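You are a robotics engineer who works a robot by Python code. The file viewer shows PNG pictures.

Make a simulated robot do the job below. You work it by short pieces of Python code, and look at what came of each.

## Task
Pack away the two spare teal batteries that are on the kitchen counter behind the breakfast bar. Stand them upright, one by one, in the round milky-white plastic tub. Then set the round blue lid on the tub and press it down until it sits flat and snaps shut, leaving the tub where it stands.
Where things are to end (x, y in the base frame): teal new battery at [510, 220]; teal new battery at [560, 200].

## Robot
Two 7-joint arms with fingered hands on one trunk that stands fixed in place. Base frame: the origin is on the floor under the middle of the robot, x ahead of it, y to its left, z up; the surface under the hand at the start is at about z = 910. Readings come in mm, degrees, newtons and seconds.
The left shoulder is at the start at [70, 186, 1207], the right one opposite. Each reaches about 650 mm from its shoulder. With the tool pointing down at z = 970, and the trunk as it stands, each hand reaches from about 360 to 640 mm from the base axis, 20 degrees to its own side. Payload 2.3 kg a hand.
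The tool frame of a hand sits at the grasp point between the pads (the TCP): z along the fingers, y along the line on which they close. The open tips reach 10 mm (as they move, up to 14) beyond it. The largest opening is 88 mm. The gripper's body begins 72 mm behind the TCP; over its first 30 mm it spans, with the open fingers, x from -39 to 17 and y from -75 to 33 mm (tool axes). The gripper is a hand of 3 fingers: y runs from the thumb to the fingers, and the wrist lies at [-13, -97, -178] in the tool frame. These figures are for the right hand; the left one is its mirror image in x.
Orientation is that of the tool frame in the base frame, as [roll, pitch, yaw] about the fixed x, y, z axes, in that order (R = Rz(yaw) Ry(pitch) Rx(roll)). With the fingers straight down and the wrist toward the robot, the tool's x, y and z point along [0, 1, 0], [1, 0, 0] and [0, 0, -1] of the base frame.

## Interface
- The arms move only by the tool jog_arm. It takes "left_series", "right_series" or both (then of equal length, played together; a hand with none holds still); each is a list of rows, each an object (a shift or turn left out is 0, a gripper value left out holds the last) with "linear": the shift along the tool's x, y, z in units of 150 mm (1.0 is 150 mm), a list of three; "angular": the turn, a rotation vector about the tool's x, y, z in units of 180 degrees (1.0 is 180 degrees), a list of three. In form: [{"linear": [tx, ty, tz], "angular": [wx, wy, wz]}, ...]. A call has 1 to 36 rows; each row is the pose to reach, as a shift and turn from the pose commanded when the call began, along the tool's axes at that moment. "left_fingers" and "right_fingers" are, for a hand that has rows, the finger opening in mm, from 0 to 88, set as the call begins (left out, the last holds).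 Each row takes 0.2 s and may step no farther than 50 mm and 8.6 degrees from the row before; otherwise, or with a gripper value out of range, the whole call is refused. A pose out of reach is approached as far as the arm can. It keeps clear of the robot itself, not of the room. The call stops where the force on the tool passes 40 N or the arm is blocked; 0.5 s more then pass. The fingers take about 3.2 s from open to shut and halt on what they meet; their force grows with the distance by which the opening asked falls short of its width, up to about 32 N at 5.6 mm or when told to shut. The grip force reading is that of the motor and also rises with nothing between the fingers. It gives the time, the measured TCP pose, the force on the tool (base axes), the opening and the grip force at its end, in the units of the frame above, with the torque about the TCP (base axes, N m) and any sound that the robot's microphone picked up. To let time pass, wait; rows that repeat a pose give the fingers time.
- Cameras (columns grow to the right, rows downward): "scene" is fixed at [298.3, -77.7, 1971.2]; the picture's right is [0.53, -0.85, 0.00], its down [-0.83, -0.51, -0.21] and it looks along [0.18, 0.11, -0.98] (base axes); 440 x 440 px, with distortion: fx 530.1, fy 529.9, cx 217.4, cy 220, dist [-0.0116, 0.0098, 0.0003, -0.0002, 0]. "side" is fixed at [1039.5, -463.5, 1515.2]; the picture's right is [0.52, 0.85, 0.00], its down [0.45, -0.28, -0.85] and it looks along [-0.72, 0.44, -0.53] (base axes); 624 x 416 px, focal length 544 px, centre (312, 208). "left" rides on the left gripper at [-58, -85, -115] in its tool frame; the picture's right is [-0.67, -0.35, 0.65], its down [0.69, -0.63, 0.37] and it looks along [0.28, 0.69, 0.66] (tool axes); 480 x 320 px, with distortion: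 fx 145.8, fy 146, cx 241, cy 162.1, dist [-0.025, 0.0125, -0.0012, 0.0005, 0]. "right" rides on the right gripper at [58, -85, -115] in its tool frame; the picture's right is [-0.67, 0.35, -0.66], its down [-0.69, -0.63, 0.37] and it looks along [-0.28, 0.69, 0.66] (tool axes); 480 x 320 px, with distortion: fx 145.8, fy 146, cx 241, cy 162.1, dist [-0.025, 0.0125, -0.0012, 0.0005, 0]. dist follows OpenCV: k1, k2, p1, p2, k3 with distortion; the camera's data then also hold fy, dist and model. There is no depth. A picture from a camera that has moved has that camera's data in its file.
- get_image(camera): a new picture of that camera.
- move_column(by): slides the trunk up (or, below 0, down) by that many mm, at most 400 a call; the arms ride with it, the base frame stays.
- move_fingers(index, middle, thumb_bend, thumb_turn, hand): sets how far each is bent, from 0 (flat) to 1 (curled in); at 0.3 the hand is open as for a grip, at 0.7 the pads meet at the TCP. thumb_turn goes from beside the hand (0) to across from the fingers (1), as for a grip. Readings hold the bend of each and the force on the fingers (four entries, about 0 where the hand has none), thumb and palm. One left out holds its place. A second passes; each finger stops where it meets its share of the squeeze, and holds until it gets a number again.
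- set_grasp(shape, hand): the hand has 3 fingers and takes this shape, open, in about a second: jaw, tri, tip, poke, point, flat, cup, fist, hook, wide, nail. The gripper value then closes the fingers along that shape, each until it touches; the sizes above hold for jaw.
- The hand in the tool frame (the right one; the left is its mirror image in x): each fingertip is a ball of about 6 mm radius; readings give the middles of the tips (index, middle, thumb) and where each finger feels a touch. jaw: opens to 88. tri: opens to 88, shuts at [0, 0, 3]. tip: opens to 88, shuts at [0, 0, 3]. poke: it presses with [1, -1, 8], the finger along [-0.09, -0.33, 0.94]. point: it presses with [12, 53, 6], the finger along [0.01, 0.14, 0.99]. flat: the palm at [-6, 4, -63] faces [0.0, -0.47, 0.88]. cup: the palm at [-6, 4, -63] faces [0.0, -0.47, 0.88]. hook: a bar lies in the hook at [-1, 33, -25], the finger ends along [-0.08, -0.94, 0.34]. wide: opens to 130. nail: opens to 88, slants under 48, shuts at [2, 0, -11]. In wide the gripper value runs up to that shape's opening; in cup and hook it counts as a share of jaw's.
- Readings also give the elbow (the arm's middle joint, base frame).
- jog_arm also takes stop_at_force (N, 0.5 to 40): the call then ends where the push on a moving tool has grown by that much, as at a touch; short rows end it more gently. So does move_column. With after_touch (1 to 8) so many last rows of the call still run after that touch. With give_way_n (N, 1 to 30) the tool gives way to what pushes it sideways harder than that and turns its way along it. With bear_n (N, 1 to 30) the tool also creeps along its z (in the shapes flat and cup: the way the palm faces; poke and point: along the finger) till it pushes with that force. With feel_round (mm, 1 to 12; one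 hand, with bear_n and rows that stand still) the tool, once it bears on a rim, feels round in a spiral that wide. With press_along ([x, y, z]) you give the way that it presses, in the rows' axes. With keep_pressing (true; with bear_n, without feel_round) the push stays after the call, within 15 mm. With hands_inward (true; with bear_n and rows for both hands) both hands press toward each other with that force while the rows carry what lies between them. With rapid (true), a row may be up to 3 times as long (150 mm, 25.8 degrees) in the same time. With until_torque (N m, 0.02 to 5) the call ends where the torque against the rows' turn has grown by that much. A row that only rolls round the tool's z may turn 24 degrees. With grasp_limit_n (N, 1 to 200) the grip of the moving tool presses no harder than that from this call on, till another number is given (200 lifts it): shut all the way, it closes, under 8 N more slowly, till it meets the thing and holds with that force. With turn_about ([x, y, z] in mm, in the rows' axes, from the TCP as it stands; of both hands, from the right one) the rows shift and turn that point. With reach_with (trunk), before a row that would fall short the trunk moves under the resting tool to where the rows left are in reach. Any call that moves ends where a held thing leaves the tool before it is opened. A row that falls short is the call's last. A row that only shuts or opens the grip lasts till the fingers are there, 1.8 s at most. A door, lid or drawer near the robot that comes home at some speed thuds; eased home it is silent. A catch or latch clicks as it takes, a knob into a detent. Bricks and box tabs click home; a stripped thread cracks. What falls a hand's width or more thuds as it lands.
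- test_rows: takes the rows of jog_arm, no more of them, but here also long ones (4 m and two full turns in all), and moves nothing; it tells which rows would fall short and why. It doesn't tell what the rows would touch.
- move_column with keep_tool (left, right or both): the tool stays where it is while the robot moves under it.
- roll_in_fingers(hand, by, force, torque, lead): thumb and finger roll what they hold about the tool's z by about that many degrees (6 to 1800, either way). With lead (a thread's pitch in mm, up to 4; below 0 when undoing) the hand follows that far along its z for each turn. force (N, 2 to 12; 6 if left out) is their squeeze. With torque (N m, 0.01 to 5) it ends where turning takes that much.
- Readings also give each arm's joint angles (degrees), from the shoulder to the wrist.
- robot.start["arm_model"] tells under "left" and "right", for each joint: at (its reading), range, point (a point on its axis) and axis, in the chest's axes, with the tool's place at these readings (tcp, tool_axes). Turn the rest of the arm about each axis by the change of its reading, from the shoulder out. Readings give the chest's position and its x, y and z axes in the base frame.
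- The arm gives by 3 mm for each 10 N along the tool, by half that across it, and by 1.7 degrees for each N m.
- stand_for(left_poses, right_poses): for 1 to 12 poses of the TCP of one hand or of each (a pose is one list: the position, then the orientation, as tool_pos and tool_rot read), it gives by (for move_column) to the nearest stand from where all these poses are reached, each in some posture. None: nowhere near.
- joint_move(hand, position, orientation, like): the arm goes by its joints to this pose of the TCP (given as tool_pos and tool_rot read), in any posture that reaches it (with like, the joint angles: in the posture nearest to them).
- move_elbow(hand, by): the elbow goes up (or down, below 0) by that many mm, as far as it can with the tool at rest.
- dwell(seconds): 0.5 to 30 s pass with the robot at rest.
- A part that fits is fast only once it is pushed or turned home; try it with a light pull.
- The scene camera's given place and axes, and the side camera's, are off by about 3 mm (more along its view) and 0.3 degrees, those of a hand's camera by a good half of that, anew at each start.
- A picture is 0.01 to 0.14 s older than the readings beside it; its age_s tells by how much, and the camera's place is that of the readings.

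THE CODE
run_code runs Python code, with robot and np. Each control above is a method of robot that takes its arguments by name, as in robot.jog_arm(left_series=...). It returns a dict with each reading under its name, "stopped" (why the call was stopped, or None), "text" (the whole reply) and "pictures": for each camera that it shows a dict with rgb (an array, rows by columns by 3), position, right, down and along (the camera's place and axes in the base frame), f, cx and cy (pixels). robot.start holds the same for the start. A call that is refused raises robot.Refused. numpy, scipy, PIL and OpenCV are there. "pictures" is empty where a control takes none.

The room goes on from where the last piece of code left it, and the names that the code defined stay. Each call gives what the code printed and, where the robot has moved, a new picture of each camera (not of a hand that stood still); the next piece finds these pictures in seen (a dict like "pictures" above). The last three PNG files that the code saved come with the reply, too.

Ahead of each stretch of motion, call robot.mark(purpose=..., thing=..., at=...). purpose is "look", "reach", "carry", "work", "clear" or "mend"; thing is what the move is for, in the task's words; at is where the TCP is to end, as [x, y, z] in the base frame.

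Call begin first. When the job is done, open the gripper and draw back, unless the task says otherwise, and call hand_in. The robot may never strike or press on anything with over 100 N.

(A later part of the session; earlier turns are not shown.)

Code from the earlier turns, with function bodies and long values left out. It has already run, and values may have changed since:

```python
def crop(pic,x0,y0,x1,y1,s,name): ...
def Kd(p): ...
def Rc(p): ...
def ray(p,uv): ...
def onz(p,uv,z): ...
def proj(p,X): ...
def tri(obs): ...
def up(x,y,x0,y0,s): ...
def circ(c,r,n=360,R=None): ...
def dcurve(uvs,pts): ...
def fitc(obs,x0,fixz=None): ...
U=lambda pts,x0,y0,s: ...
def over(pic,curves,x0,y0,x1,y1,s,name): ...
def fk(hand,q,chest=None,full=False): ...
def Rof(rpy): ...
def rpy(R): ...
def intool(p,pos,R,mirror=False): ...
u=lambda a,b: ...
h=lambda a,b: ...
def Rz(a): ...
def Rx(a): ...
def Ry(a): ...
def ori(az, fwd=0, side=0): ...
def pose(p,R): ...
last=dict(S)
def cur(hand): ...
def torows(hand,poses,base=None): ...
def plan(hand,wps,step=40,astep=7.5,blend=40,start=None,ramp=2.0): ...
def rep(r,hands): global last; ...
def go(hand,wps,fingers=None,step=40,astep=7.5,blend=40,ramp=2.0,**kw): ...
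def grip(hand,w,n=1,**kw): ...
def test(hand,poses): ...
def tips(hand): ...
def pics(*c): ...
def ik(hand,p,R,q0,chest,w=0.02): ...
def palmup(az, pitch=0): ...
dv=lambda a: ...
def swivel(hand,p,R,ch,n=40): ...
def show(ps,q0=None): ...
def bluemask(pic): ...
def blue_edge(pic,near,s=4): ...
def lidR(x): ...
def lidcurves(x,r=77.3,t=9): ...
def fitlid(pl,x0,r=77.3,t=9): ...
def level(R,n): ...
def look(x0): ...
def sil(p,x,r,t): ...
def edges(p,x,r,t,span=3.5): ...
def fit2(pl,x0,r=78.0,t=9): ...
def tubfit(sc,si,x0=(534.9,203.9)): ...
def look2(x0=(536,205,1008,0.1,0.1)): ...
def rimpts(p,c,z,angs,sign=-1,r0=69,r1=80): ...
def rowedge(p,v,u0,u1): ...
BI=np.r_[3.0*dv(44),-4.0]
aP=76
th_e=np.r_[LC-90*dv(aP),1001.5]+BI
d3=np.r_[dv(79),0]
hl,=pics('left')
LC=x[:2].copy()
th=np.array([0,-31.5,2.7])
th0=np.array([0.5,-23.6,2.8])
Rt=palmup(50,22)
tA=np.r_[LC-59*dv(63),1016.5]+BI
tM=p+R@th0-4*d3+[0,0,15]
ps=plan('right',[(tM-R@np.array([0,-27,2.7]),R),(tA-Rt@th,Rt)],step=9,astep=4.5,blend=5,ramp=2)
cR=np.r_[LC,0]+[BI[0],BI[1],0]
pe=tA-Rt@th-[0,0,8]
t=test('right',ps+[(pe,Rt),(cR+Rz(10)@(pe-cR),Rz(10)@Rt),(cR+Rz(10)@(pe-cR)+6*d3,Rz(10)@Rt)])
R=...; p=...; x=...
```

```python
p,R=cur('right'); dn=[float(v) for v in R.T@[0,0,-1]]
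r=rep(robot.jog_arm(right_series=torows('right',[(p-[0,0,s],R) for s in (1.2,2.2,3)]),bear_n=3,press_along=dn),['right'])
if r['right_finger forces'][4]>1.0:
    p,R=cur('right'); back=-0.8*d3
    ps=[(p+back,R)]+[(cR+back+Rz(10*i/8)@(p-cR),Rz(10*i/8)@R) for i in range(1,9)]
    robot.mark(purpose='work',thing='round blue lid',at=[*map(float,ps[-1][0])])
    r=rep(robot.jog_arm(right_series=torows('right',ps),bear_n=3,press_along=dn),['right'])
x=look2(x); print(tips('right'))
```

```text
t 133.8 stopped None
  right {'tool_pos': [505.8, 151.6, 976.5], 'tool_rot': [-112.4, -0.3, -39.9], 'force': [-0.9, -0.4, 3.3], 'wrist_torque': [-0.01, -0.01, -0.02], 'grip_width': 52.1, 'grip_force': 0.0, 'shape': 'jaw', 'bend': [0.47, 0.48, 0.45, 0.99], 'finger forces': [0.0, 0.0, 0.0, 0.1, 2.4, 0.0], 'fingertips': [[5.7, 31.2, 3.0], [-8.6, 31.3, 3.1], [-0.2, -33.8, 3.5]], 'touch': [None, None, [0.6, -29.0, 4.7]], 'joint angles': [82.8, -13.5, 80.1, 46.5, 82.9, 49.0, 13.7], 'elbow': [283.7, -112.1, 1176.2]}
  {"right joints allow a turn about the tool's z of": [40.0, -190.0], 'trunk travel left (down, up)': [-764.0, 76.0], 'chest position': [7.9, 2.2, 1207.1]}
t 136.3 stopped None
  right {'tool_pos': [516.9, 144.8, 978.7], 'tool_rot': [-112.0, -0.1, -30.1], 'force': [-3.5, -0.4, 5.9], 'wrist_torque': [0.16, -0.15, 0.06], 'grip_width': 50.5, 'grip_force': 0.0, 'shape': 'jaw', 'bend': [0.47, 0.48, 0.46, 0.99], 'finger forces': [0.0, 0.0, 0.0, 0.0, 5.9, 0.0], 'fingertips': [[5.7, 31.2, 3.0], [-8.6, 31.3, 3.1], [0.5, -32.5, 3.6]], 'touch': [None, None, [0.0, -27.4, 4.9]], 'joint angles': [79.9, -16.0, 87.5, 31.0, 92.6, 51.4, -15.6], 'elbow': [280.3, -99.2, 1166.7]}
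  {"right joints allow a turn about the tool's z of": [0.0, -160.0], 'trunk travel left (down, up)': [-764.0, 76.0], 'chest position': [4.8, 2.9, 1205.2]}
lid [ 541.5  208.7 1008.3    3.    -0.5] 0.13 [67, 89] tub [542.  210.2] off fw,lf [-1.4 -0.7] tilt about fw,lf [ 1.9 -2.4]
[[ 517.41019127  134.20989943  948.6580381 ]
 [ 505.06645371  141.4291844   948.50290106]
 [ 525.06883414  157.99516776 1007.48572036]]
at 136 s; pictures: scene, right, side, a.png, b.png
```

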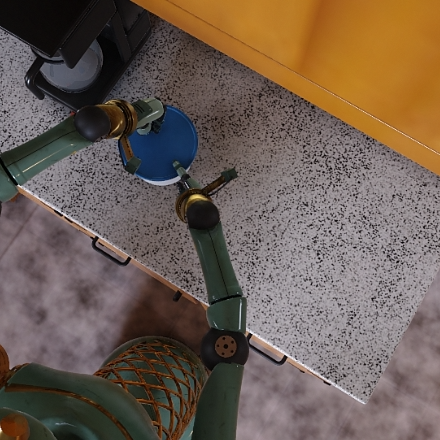

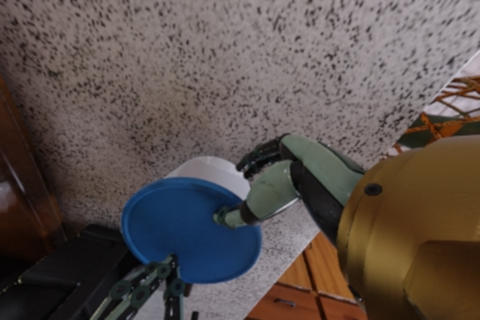

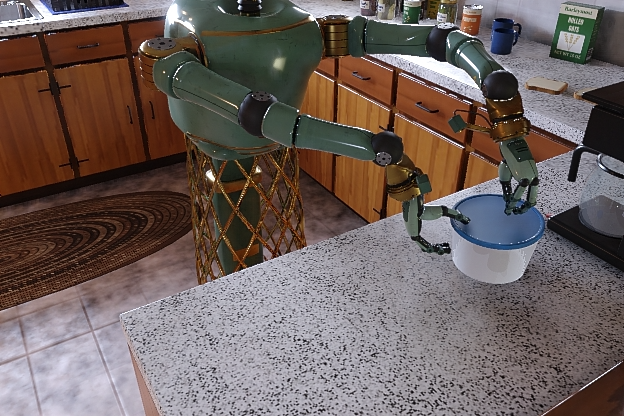

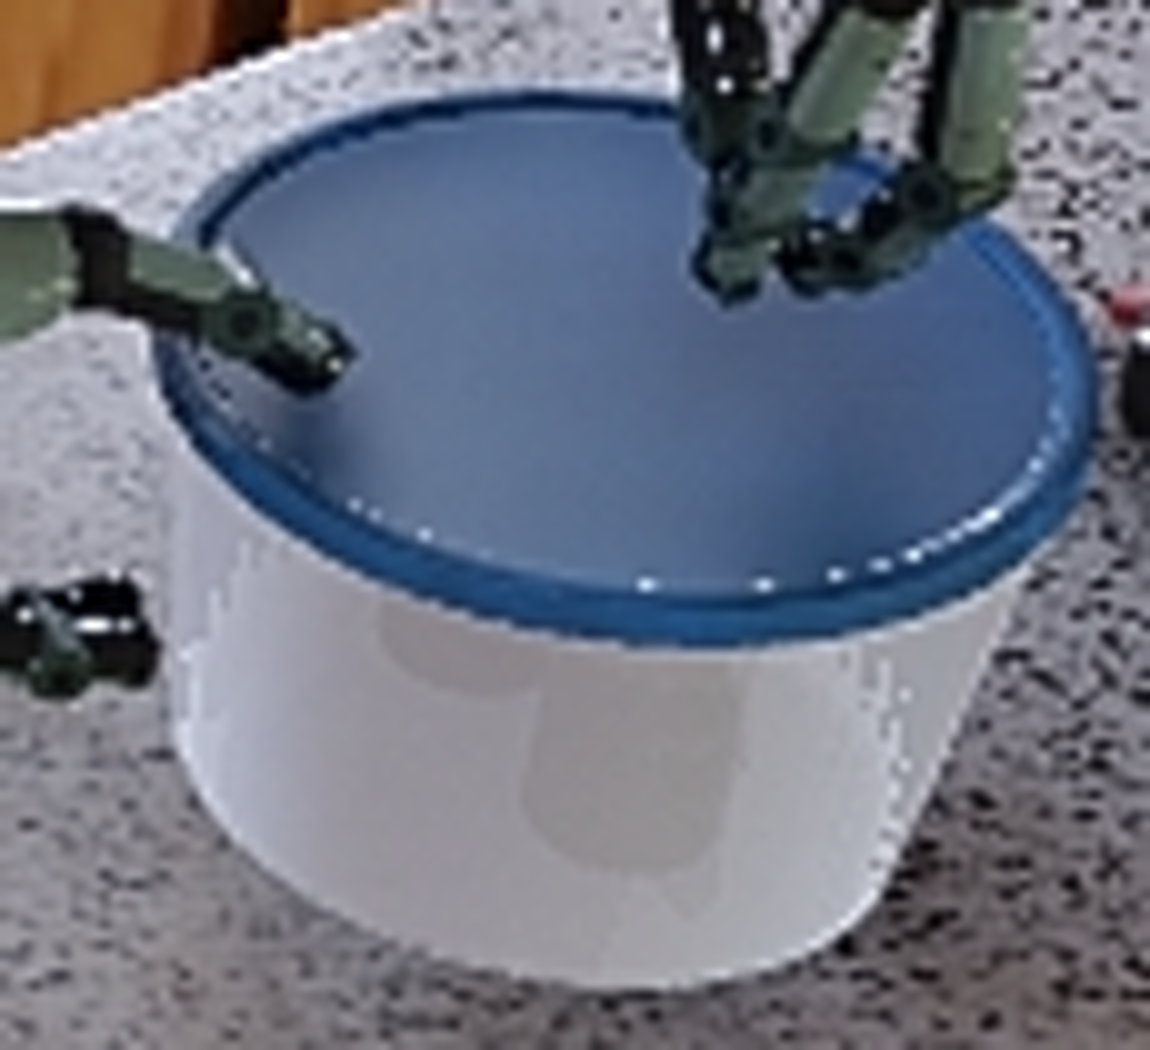

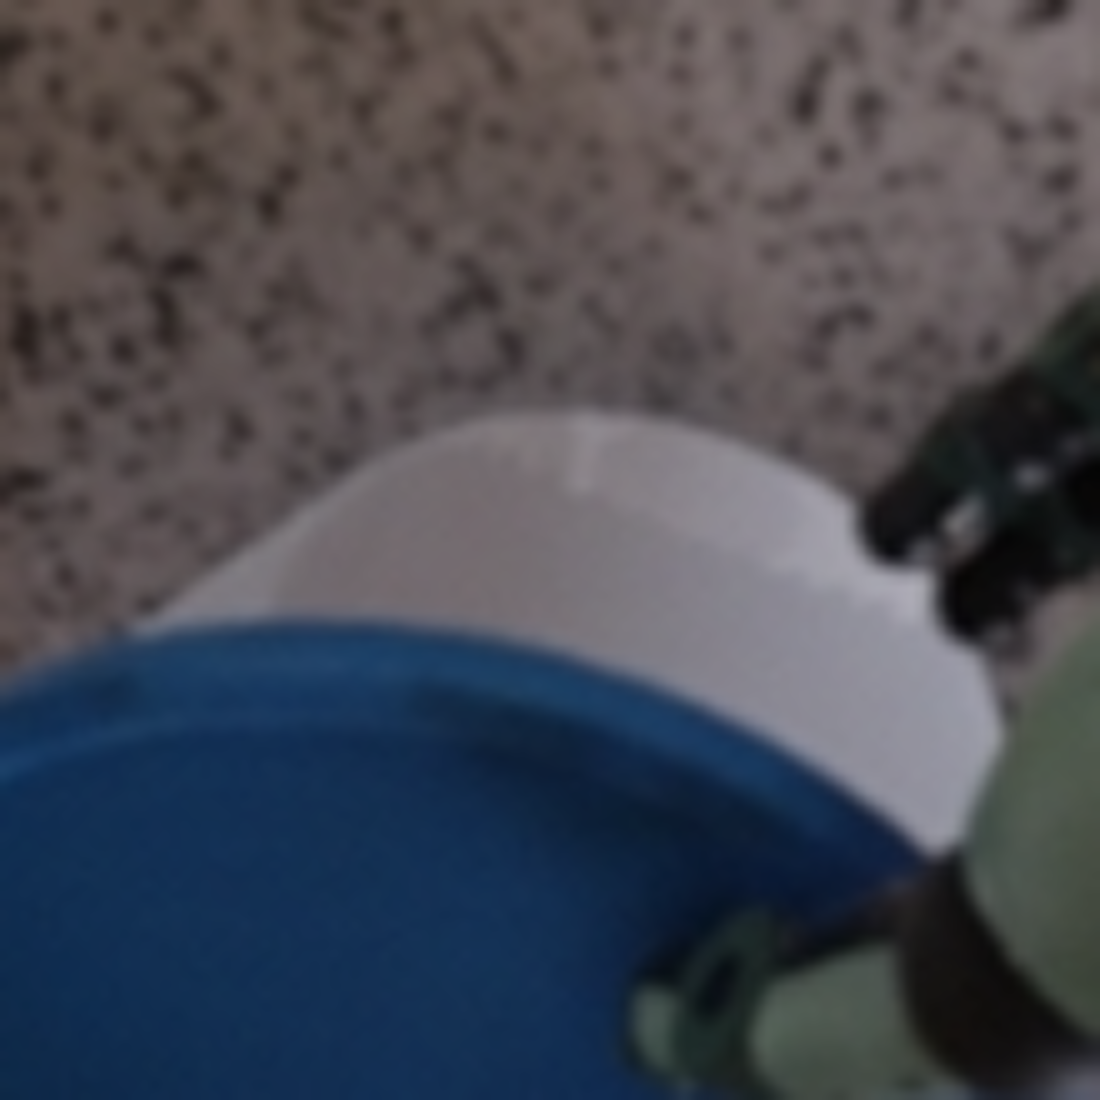

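```python
LC=x[:2].copy(); a0=76
p,R=cur('right'); th=np.array([0,-32.2,3.0]); Rt=palmup(62,20)
th_e=np.r_[LC-95*dv(a0),1002.0]+BI
base=(p+[1.5,0,-3],R)
psr=plan('right',[(p+[0,0,6],R),(th_e+[0,0,15]-Rt@th,Rt),(th_e-Rt@th,Rt)],step=10,astep=4,blend=[4,5],ramp=2,start=base)
pl,Rl=cur('left'); ix=np.array([-5.8,1.5,3.0]); Rl2=ori(0,0,0); BL=np.array([0,2.0,-1.0])
ix_e=np.r_[LC+89*dv(a0),1009.5]+BL
psl=plan('left',[(ix_e+[0,0,17]-Rl2@ix,Rl2),(ix_e-Rl2@ix,Rl2)],step=12,astep=4,blend=4,ramp=2)
n=max(len(psl),len(psr)); psl+= [psl[-1]]*(n-len(psl)); psr+=[psr[-1]]*(n-len(psr))
print([np.round(q[0],1) for q in psl])
t1=test('left',psl); t2=test('right',psr)
if t1['text'].startswith('every row') and t2['text'].startswith('every row'):
    robot.mark(purpose='mend',thing='round blue lid',at=[*map(float,psr[-1][0])])
    r=rep(robot.jog_arm(left_series=torows('left',psl),right_series=torows('right',psr,base)),['left','right'])
    x=look2(x); print(tips('right')[2],th_e,tips('left')[0],ix_e)
    hl,hr=pics('left','right'); crop(hl,200,80,460,320,5,'b.png'); crop(hr,90,150,290,320,6,'c.png')
```

```text
[array([ 556.5,  228. , 1023.3]), array([ 557.1,  236.7, 1023.9]), array([ 557.9,  248.4, 1024.7]), array([ 558.6,  260. , 1025.5]), array([ 559.4,  271.6, 1026.3]), array([ 560.2,  283.3, 1027.1]), array([ 561. ,  294.9, 1027.9]), array([ 561.5,  302.9, 1023.2]), array([ 561.5,  302.9, 1014.4]), array([ 561.5,  302.9, 1011.5])]
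every row is in reach
left fingertips at the last pose, as now bent (base frame): [[562.0, 298.0, 1009.0], [564.0, 313.0, 1009.0], [559.0, 307.0, 1014.0]]
every row is in reach
right fingertips at the last pose, as now bent (base frame): [[516.0, 97.0, 936.0], [503.0, 104.0, 936.0], [521.0, 119.0, 995.0]]
t 139.4 stopped None
  left {'tool_pos': [563.0, 301.1, 1012.1], 'tool_rot': [179.9, -0.1, 89.6], 'force': [0.7, 0.5, -0.2], 'wrist_torque': [-0.05, -0.01, -0.03], 'grip_width': 0.8, 'grip_force': 3.0, 'shape': 'jaw', 'bend': [0.71, 0.71, 0.65, 1.0], 'finger forces': [0.1, 0.0, 0.0, 0.0, 0.0, 0.0], 'fingertips': [[-5.0, 0.4, 3.3], [10.4, 2.1, 4.2], [3.7, -3.6, -2.6]], 'joint angles': [93.9, 45.1, 78.3, 57.5, 87.6, 47.4, -164.5], 'elbow': [247.0, 331.9, 1212.6]}
  right {'tool_pos': [512.3, 106.2, 969.8], 'tool_rot': [-110.2, 0.1, -27.9], 'force': [0.6, 0.7, -0.5], 'wrist_torque': [0.01, -0.03, -0.01], 'grip_width': 49.1, 'grip_force': 0.1, 'shape': 'jaw', 'bend': [0.47, 0.48, 0.48, 1.0], 'finger forces': [0.0, 0.1, 0.0, 0.0, 0.0, 0.0], 'fingertips': [[5.7, 31.2, 3.0], [-8.6, 31.3, 3.1], [0.3, -32.5, 2.1]], 'joint angles': [79.8, 0.6, 85.1, 54.9, 89.3, 47.4, -9.2], 'elbow': [294.1, -163.9, 1162.3]}
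  {"left joints allow a turn about the tool's z of": [0.0, -60.0], "right joints allow a turn about the tool's z of": [20.0, -160.0], 'trunk travel left (down, up)': [-764.0, 76.0], 'chest position': [7.8, 2.8, 1206.6]}
lid [ 541.2  207.3 1008.5    3.1   -0.4] 0.17 [122, 118] tub [542.2 209.8] off fw,lf [-2.4 -1.2] tilt about fw,lf [ 2.  -2.3]
[518.78446804 117.69484721 999.57532807] [520.63040286 118.63814203 998.        ] [ 563.37088304  296.10305497 1008.79198154] [ 562.98601225  297.08858056 1008.5       ]
at 139 s; pictures: scene, right, left, side, a.png, b.png, c.png
```

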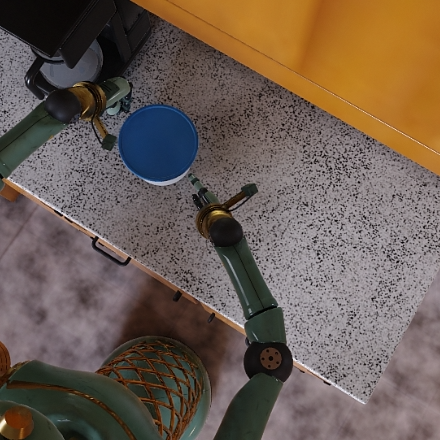

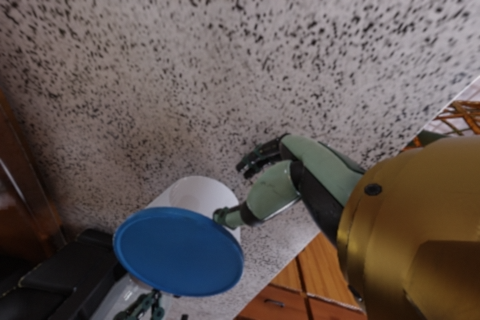

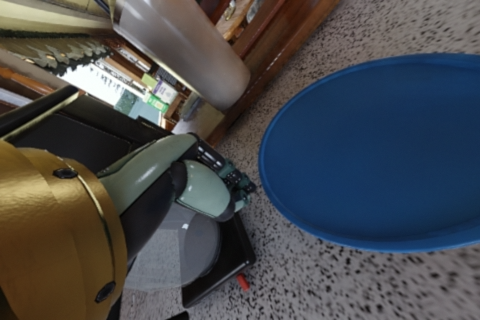

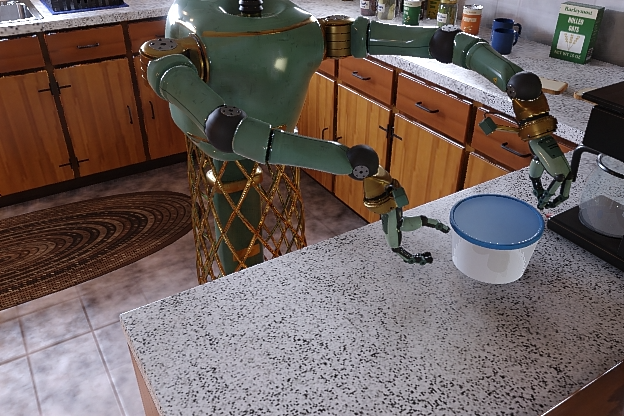

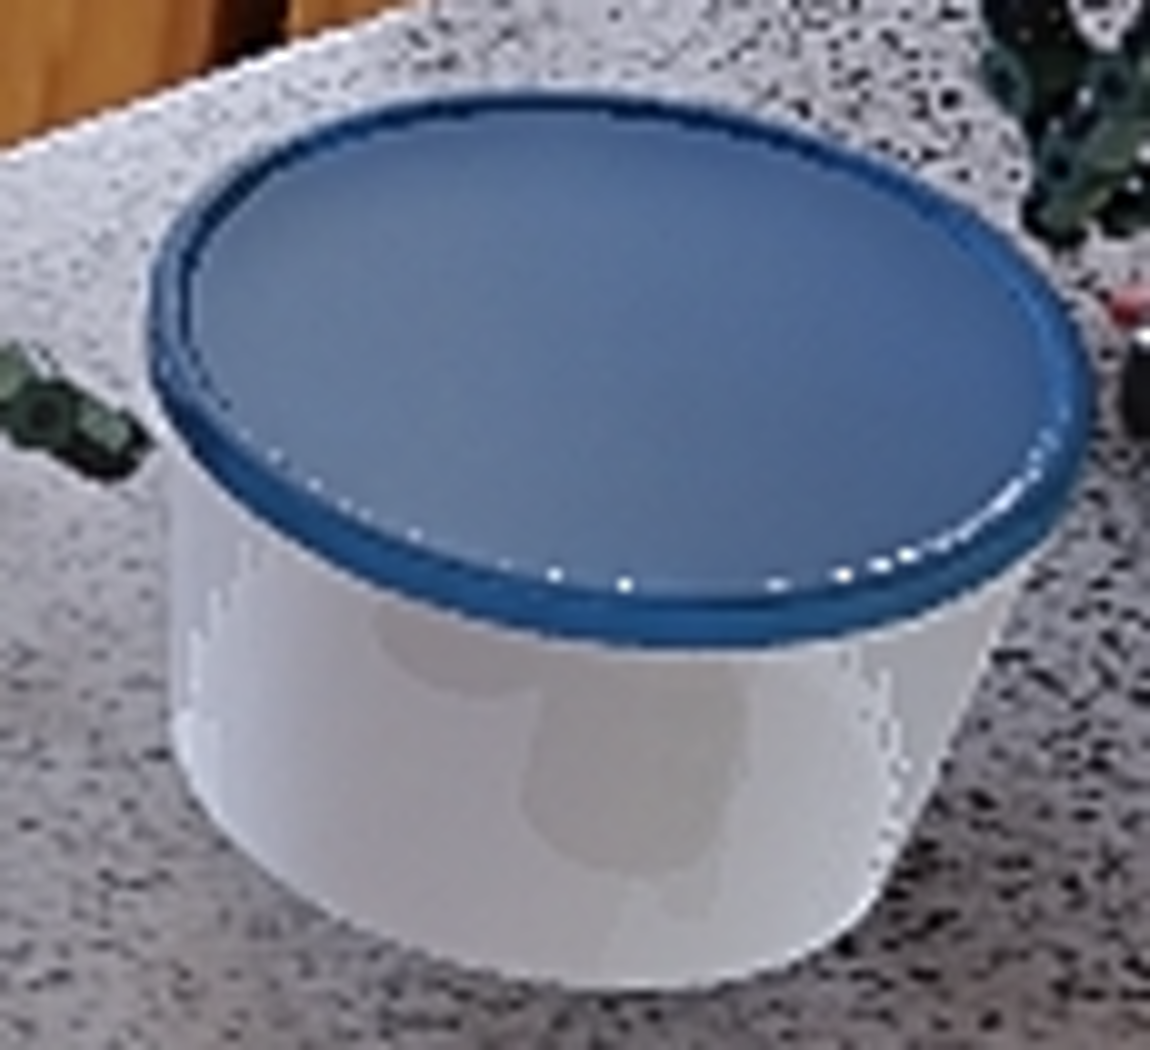

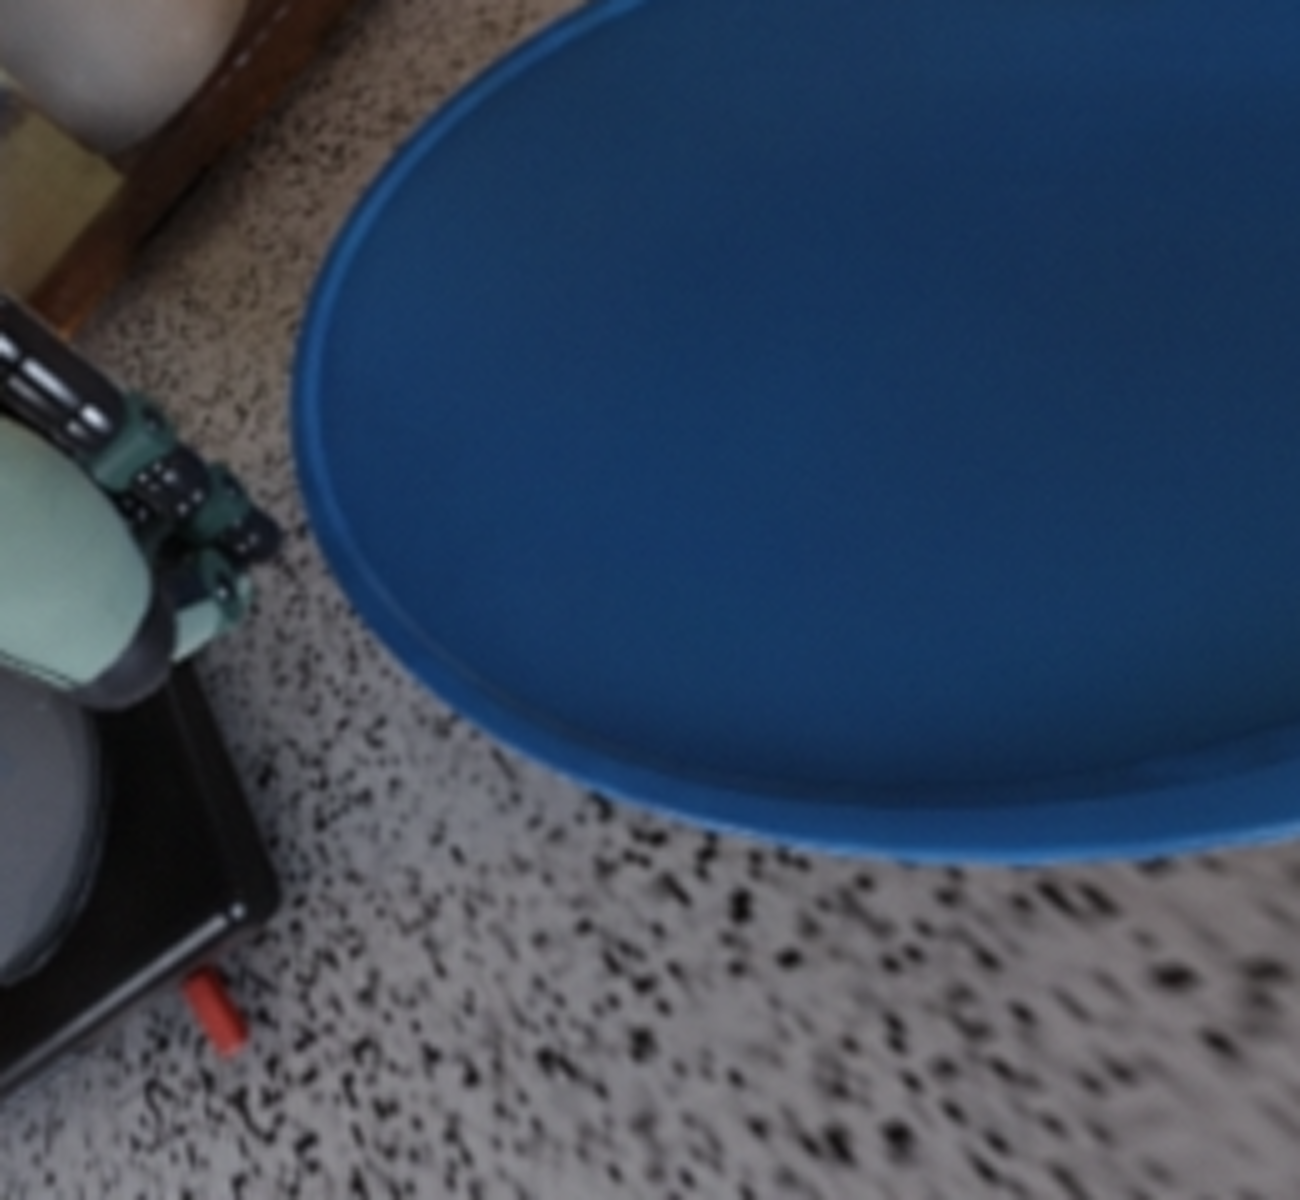

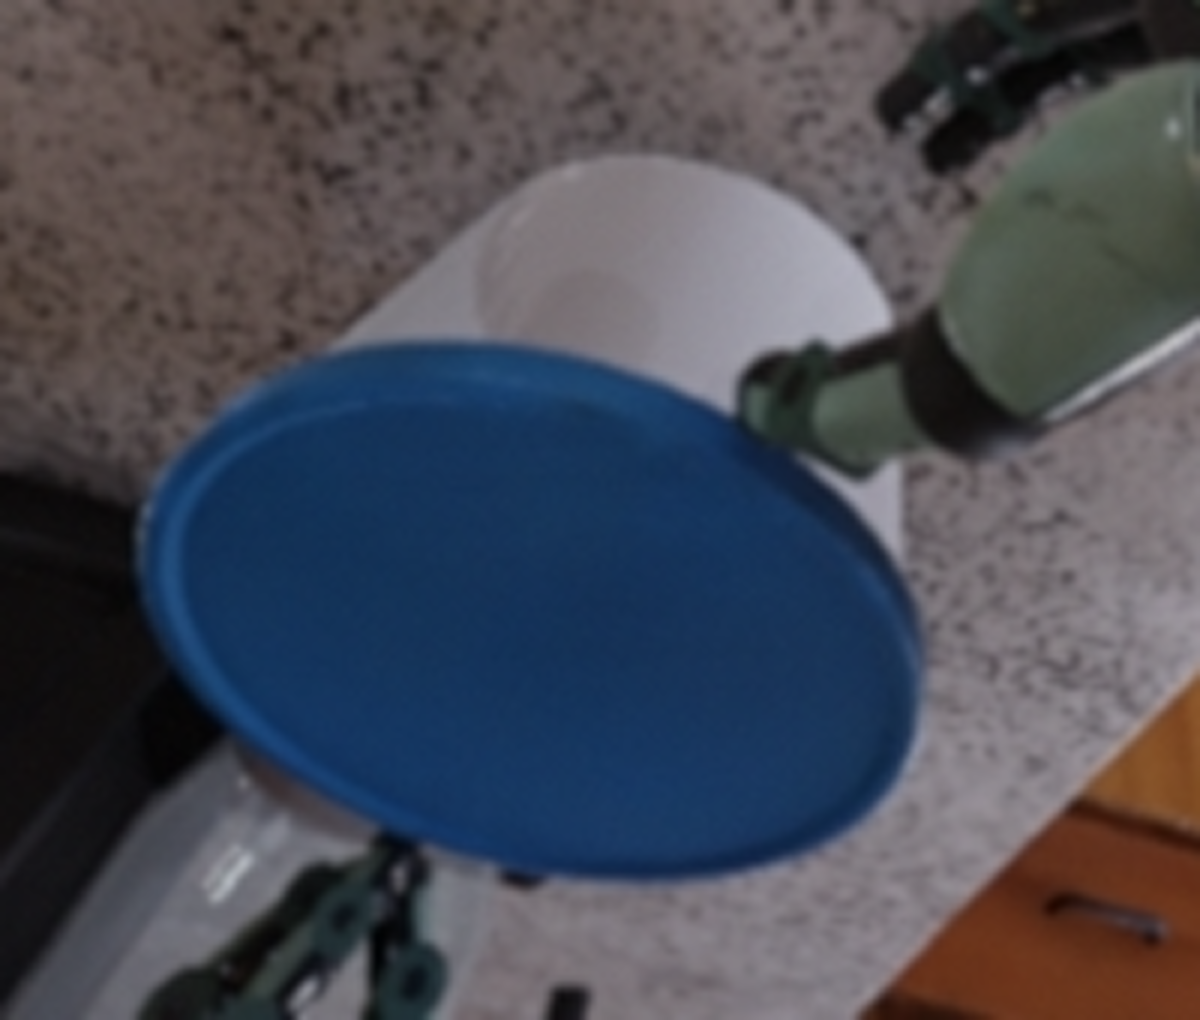

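```python
p,R=cur('right'); pl,Rl=cur('left'); u=np.r_[dv(76),0]
fl=[.25,.55,.8,.95,1,1]; fr=[.15,.35,.55,.75,.9,1]
psl=[(pl-u*9.5*f,Rl) for f in fl]; psr=[(p+u*10*f+[0,0,-3*g],R) for f,g in zip(fr,fl)]
robot.mark(purpose='reach',thing='round blue lid',at=[*map(float,psr[-1][0])])
r=rep(robot.jog_arm(left_series=torows('left',psl),right_series=torows('right',psr)),['left','right'])
x=look2(x); print(tips('right')[2],tips('left')[0])
hl,hr,sc=pics('left','right','scene'); crop(hl,200,80,460,320,5,'b.png'); crop(sc,95,70,235,215,8,'c.png')
```

```text
t 140.9 stopped None
  left {'tool_pos': [559.7, 292.9, 1012.2], 'tool_rot': [180.0, -0.2, 90.0], 'force': [-1.3, 1.1, 0.8], 'wrist_torque': [0.04, 0.03, 0.02], 'grip_width': 0.2, 'grip_force': 3.3, 'shape': 'jaw', 'bend': [0.71, 0.71, 0.66, 1.0], 'finger forces': [0.0, 0.0, 0.0, 0.0, 0.0, 0.0], 'fingertips': [[-5.0, 0.4, 3.3], [10.4, 2.1, 4.2], [3.7, -4.0, -1.0]], 'joint angles': [94.8, 45.9, 77.0, 61.5, 85.0, 47.5, -159.6], 'elbow': [243.2, 333.9, 1214.0]}
  right {'tool_pos': [514.6, 115.6, 966.4], 'tool_rot': [-110.3, 0.1, -27.9], 'force': [-0.6, -0.8, 0.0], 'wrist_torque': [0.02, -0.01, -0.03], 'grip_width': 49.1, 'grip_force': 0.1, 'shape': 'jaw', 'bend': [0.47, 0.48, 0.48, 1.0], 'finger forces': [0.1, 0.1, 0.0, 0.0, 1.1, 0.0], 'fingertips': [[5.7, 31.2, 3.0], [-8.6, 31.3, 3.1], [0.3, -32.5, 2.1]], 'touch': [None, None, [-5.4, -33.4, 9.2]], 'joint angles': [79.0, -2.5, 85.5, 50.2, 90.0, 47.4, -11.2], 'elbow': [291.3, -152.7, 1160.4]}
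  {"left joints allow a turn about the tool's z of": [0.0, -70.0], "right joints allow a turn about the tool's z of": [20.0, -150.0], 'trunk travel left (down, up)': [-764.0, 76.0], 'chest position': [7.7, 2.9, 1206.6]}
lid [ 540.8  205.5 1008.5    2.9   -0.3] 0.2 [122, 117] tub [542.3 209.7] off fw,lf [-3.9 -2.2] tilt about fw,lf [ 1.9 -2.1]
[521.10874076 127.14077646 996.15225659] [ 560.1         287.91154961 1008.88256685]
at 141 s; pictures: scene, right, left, side, a.png, b.png, c.png
```

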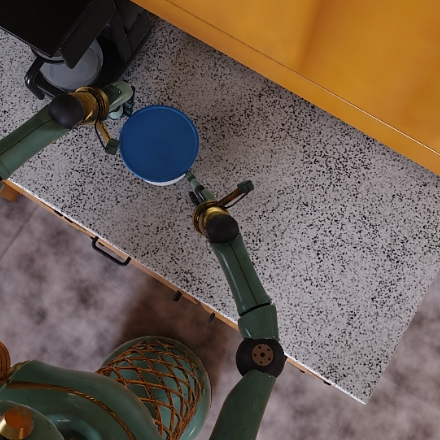

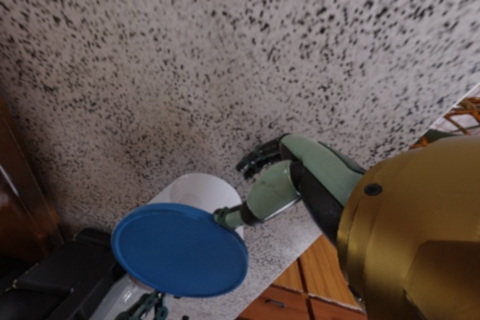

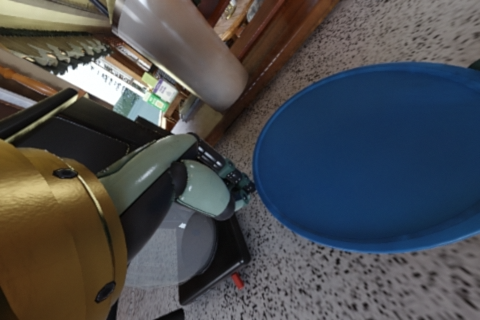

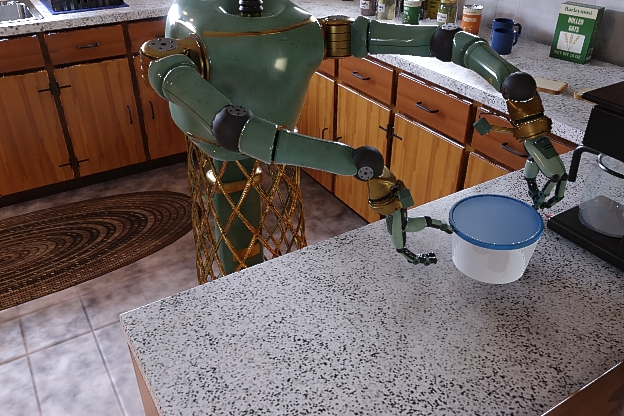

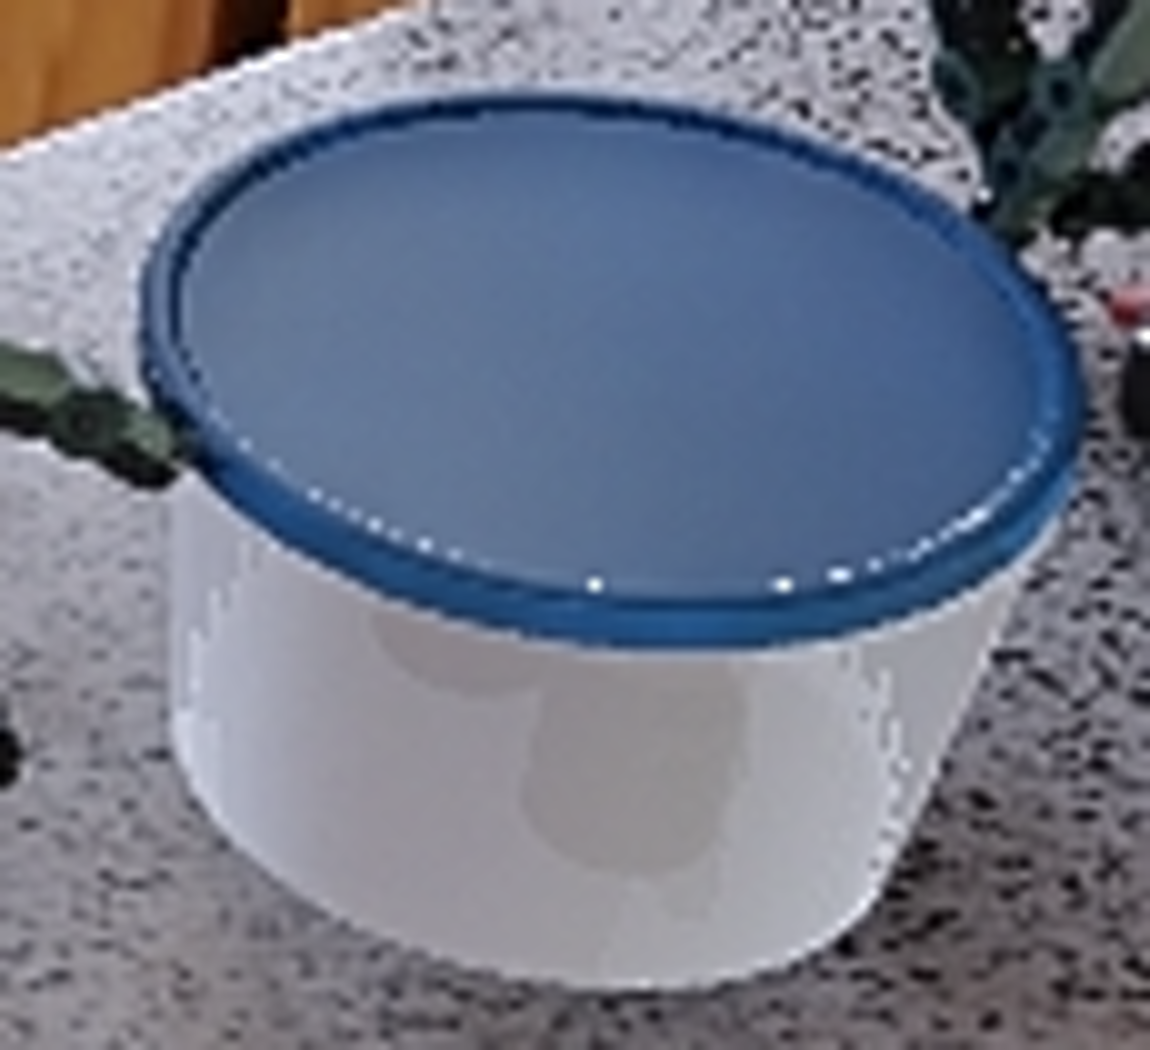

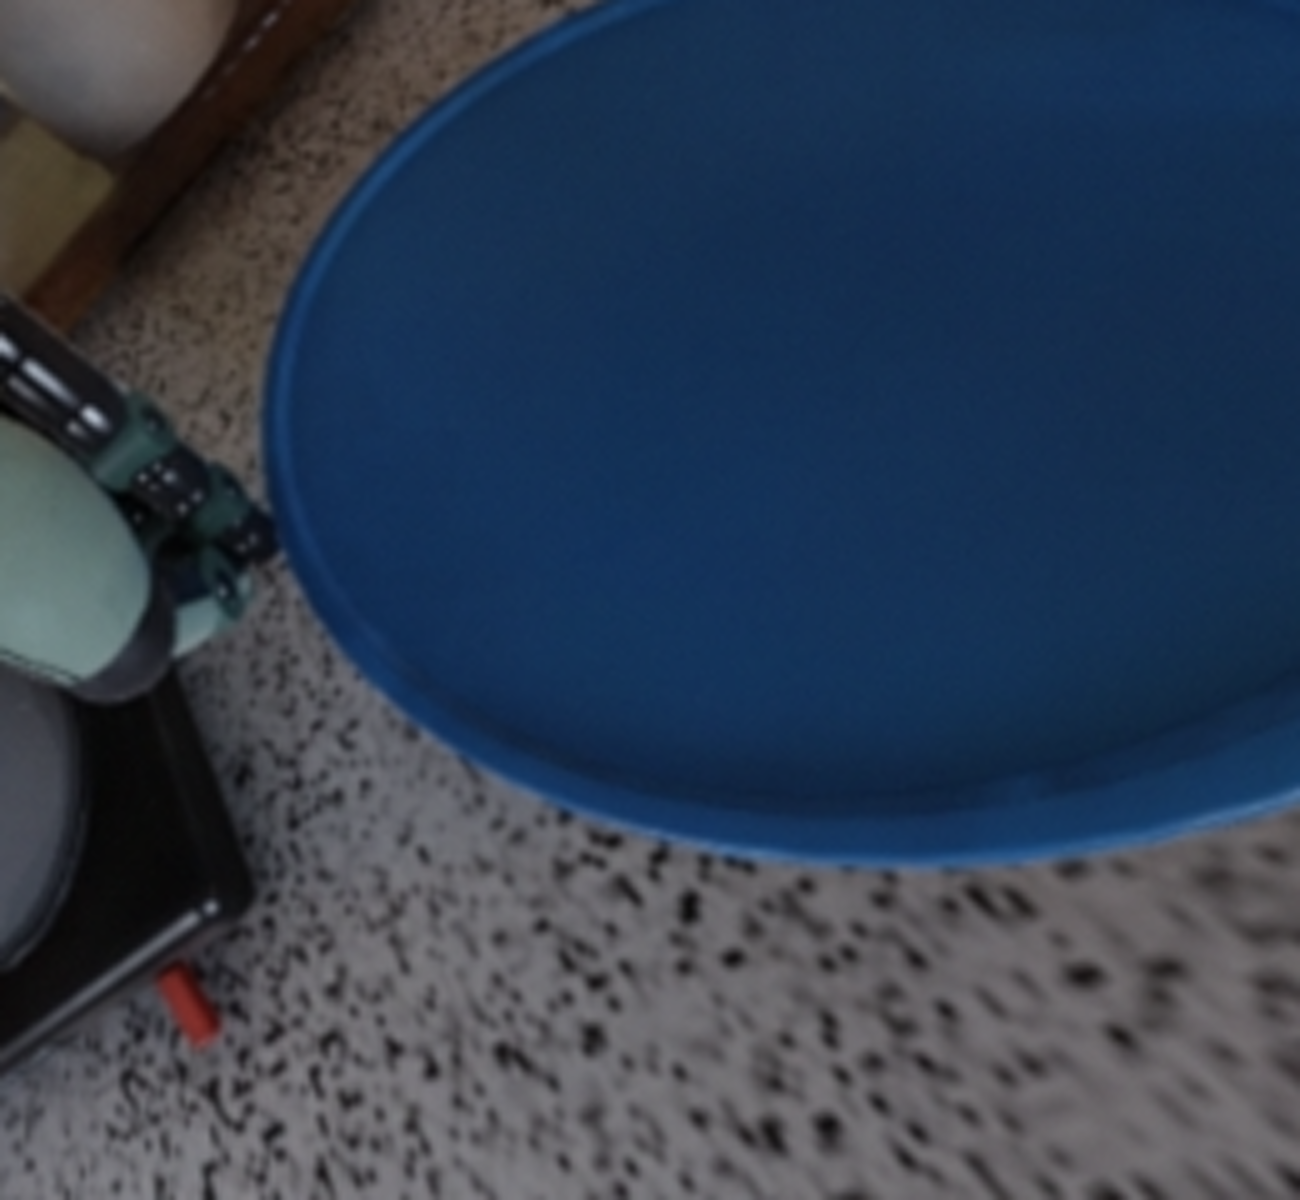

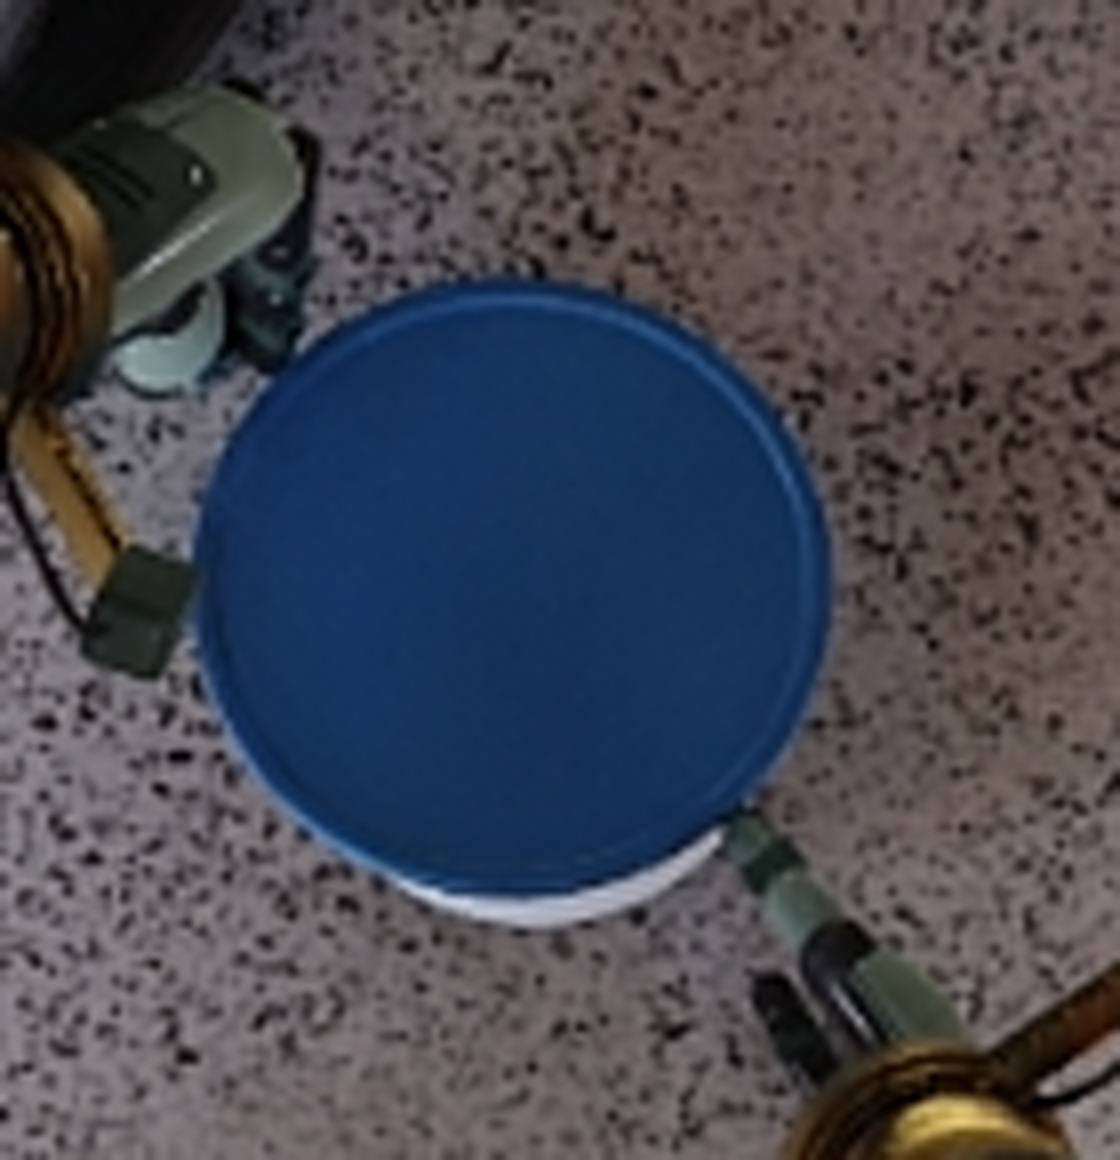

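```python
x=look2(x)
print(cur('left'),cur('right'))
print(tips('left'),tips('right'))
print(last['text'])
```

```text
lid [ 540.8  205.4 1008.5    2.9   -0.2] 0.21 [122, 117] tub [542.3 209.8] off fw,lf [-4.  -2.2] tilt about fw,lf [ 2.  -2.1]
(array([ 559.7,  292.9, 1012.2]), array([[ 0.        ,  1.        ,  0.        ],
       [ 0.99999391, -0.        ,  0.00349065],
       [ 0.00349065,  0.        , -0.99999391]])) (array([514.6, 115.6, 966.4]), array([[ 0.88376428, -0.16378819,  0.43833106],
       [-0.4679291 , -0.30584384,  0.82915734],
       [-0.00174533, -0.93788751, -0.34693512]]))
[[ 560.1         287.91154961 1008.88256685]
 [ 561.8         303.31459738 1008.03632836]
 [ 555.7         296.59648681 1013.21290932]] [[515.842258   105.87794837 936.08715607]
 [503.23188302 112.62166588 935.983632  ]
 [521.10874076 127.14077646 996.15225659]]
clock: 140.9
left_tool_pos: [559.7, 292.9, 1012.2]
left_tool_rot: [180.0, -0.2, 90.0]
left_force: [-1.3, 1.1, 0.8]
left_wrist_torque: [0.04, 0.03, 0.02]
left_grip_width: 0.2
left_grip_force: 3.3
left_shape: jaw
left_bend: [0.71, 0.71, 0.66, 1.0]
left_finger forces: [0.0, 0.0, 0.0, 0.0, 0.0, 0.0]
left_fingertips: [[-5.0, 0.4, 3.3], [10.4, 2.1, 4.2], [3.7, -4.0, -1.0]]
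left_joint angles: [94.8, 45.9, 77.0, 61.5, 85.0, 47.5, -159.6]
left_elbow: [243.2, 333.9, 1214.0]
right_tool_pos: [514.6, 115.6, 966.4]
right_tool_rot: [-110.3, 0.1, -27.9]
right_force: [-0.6, -0.8, 0.0]
right_wrist_torque: [0.02, -0.01, -0.03]
right_grip_width: 49.1
right_grip_force: 0.1
right_shape: jaw
right_bend: [0.47, 0.48, 0.48, 1.0]
right_finger forces: [0.1, 0.1, 0.0, 0.0, 1.1, 0.0]
right_fingertips: [[5.7, 31.2, 3.0], [-8.6, 31.3, 3.1], [0.3, -32.5, 2.1]]
right_touch: [-, -, [-5.4, -33.4, 9.2]]
right_joint angles: [79.0, -2.5, 85.5, 50.2, 90.0, 47.4, -11.2]
right_elbow: [291.3, -152.7, 1160.4]
left joints allow a turn about the tool's z of: [0.0, -70.0]
right joints allow a turn about the tool's z of: [20.0, -150.0]
trunk travel left (down, up): [-764.0, 76.0]
chest position: [7.7, 2.9, 1206.6]
chest axes: [[1.0, 0.0, -0.0063], [0.0, 1.0, -0.0025], [0.0063, 0.0025, 1.0]]
at 141 s; pictures: a.png, b.png
```

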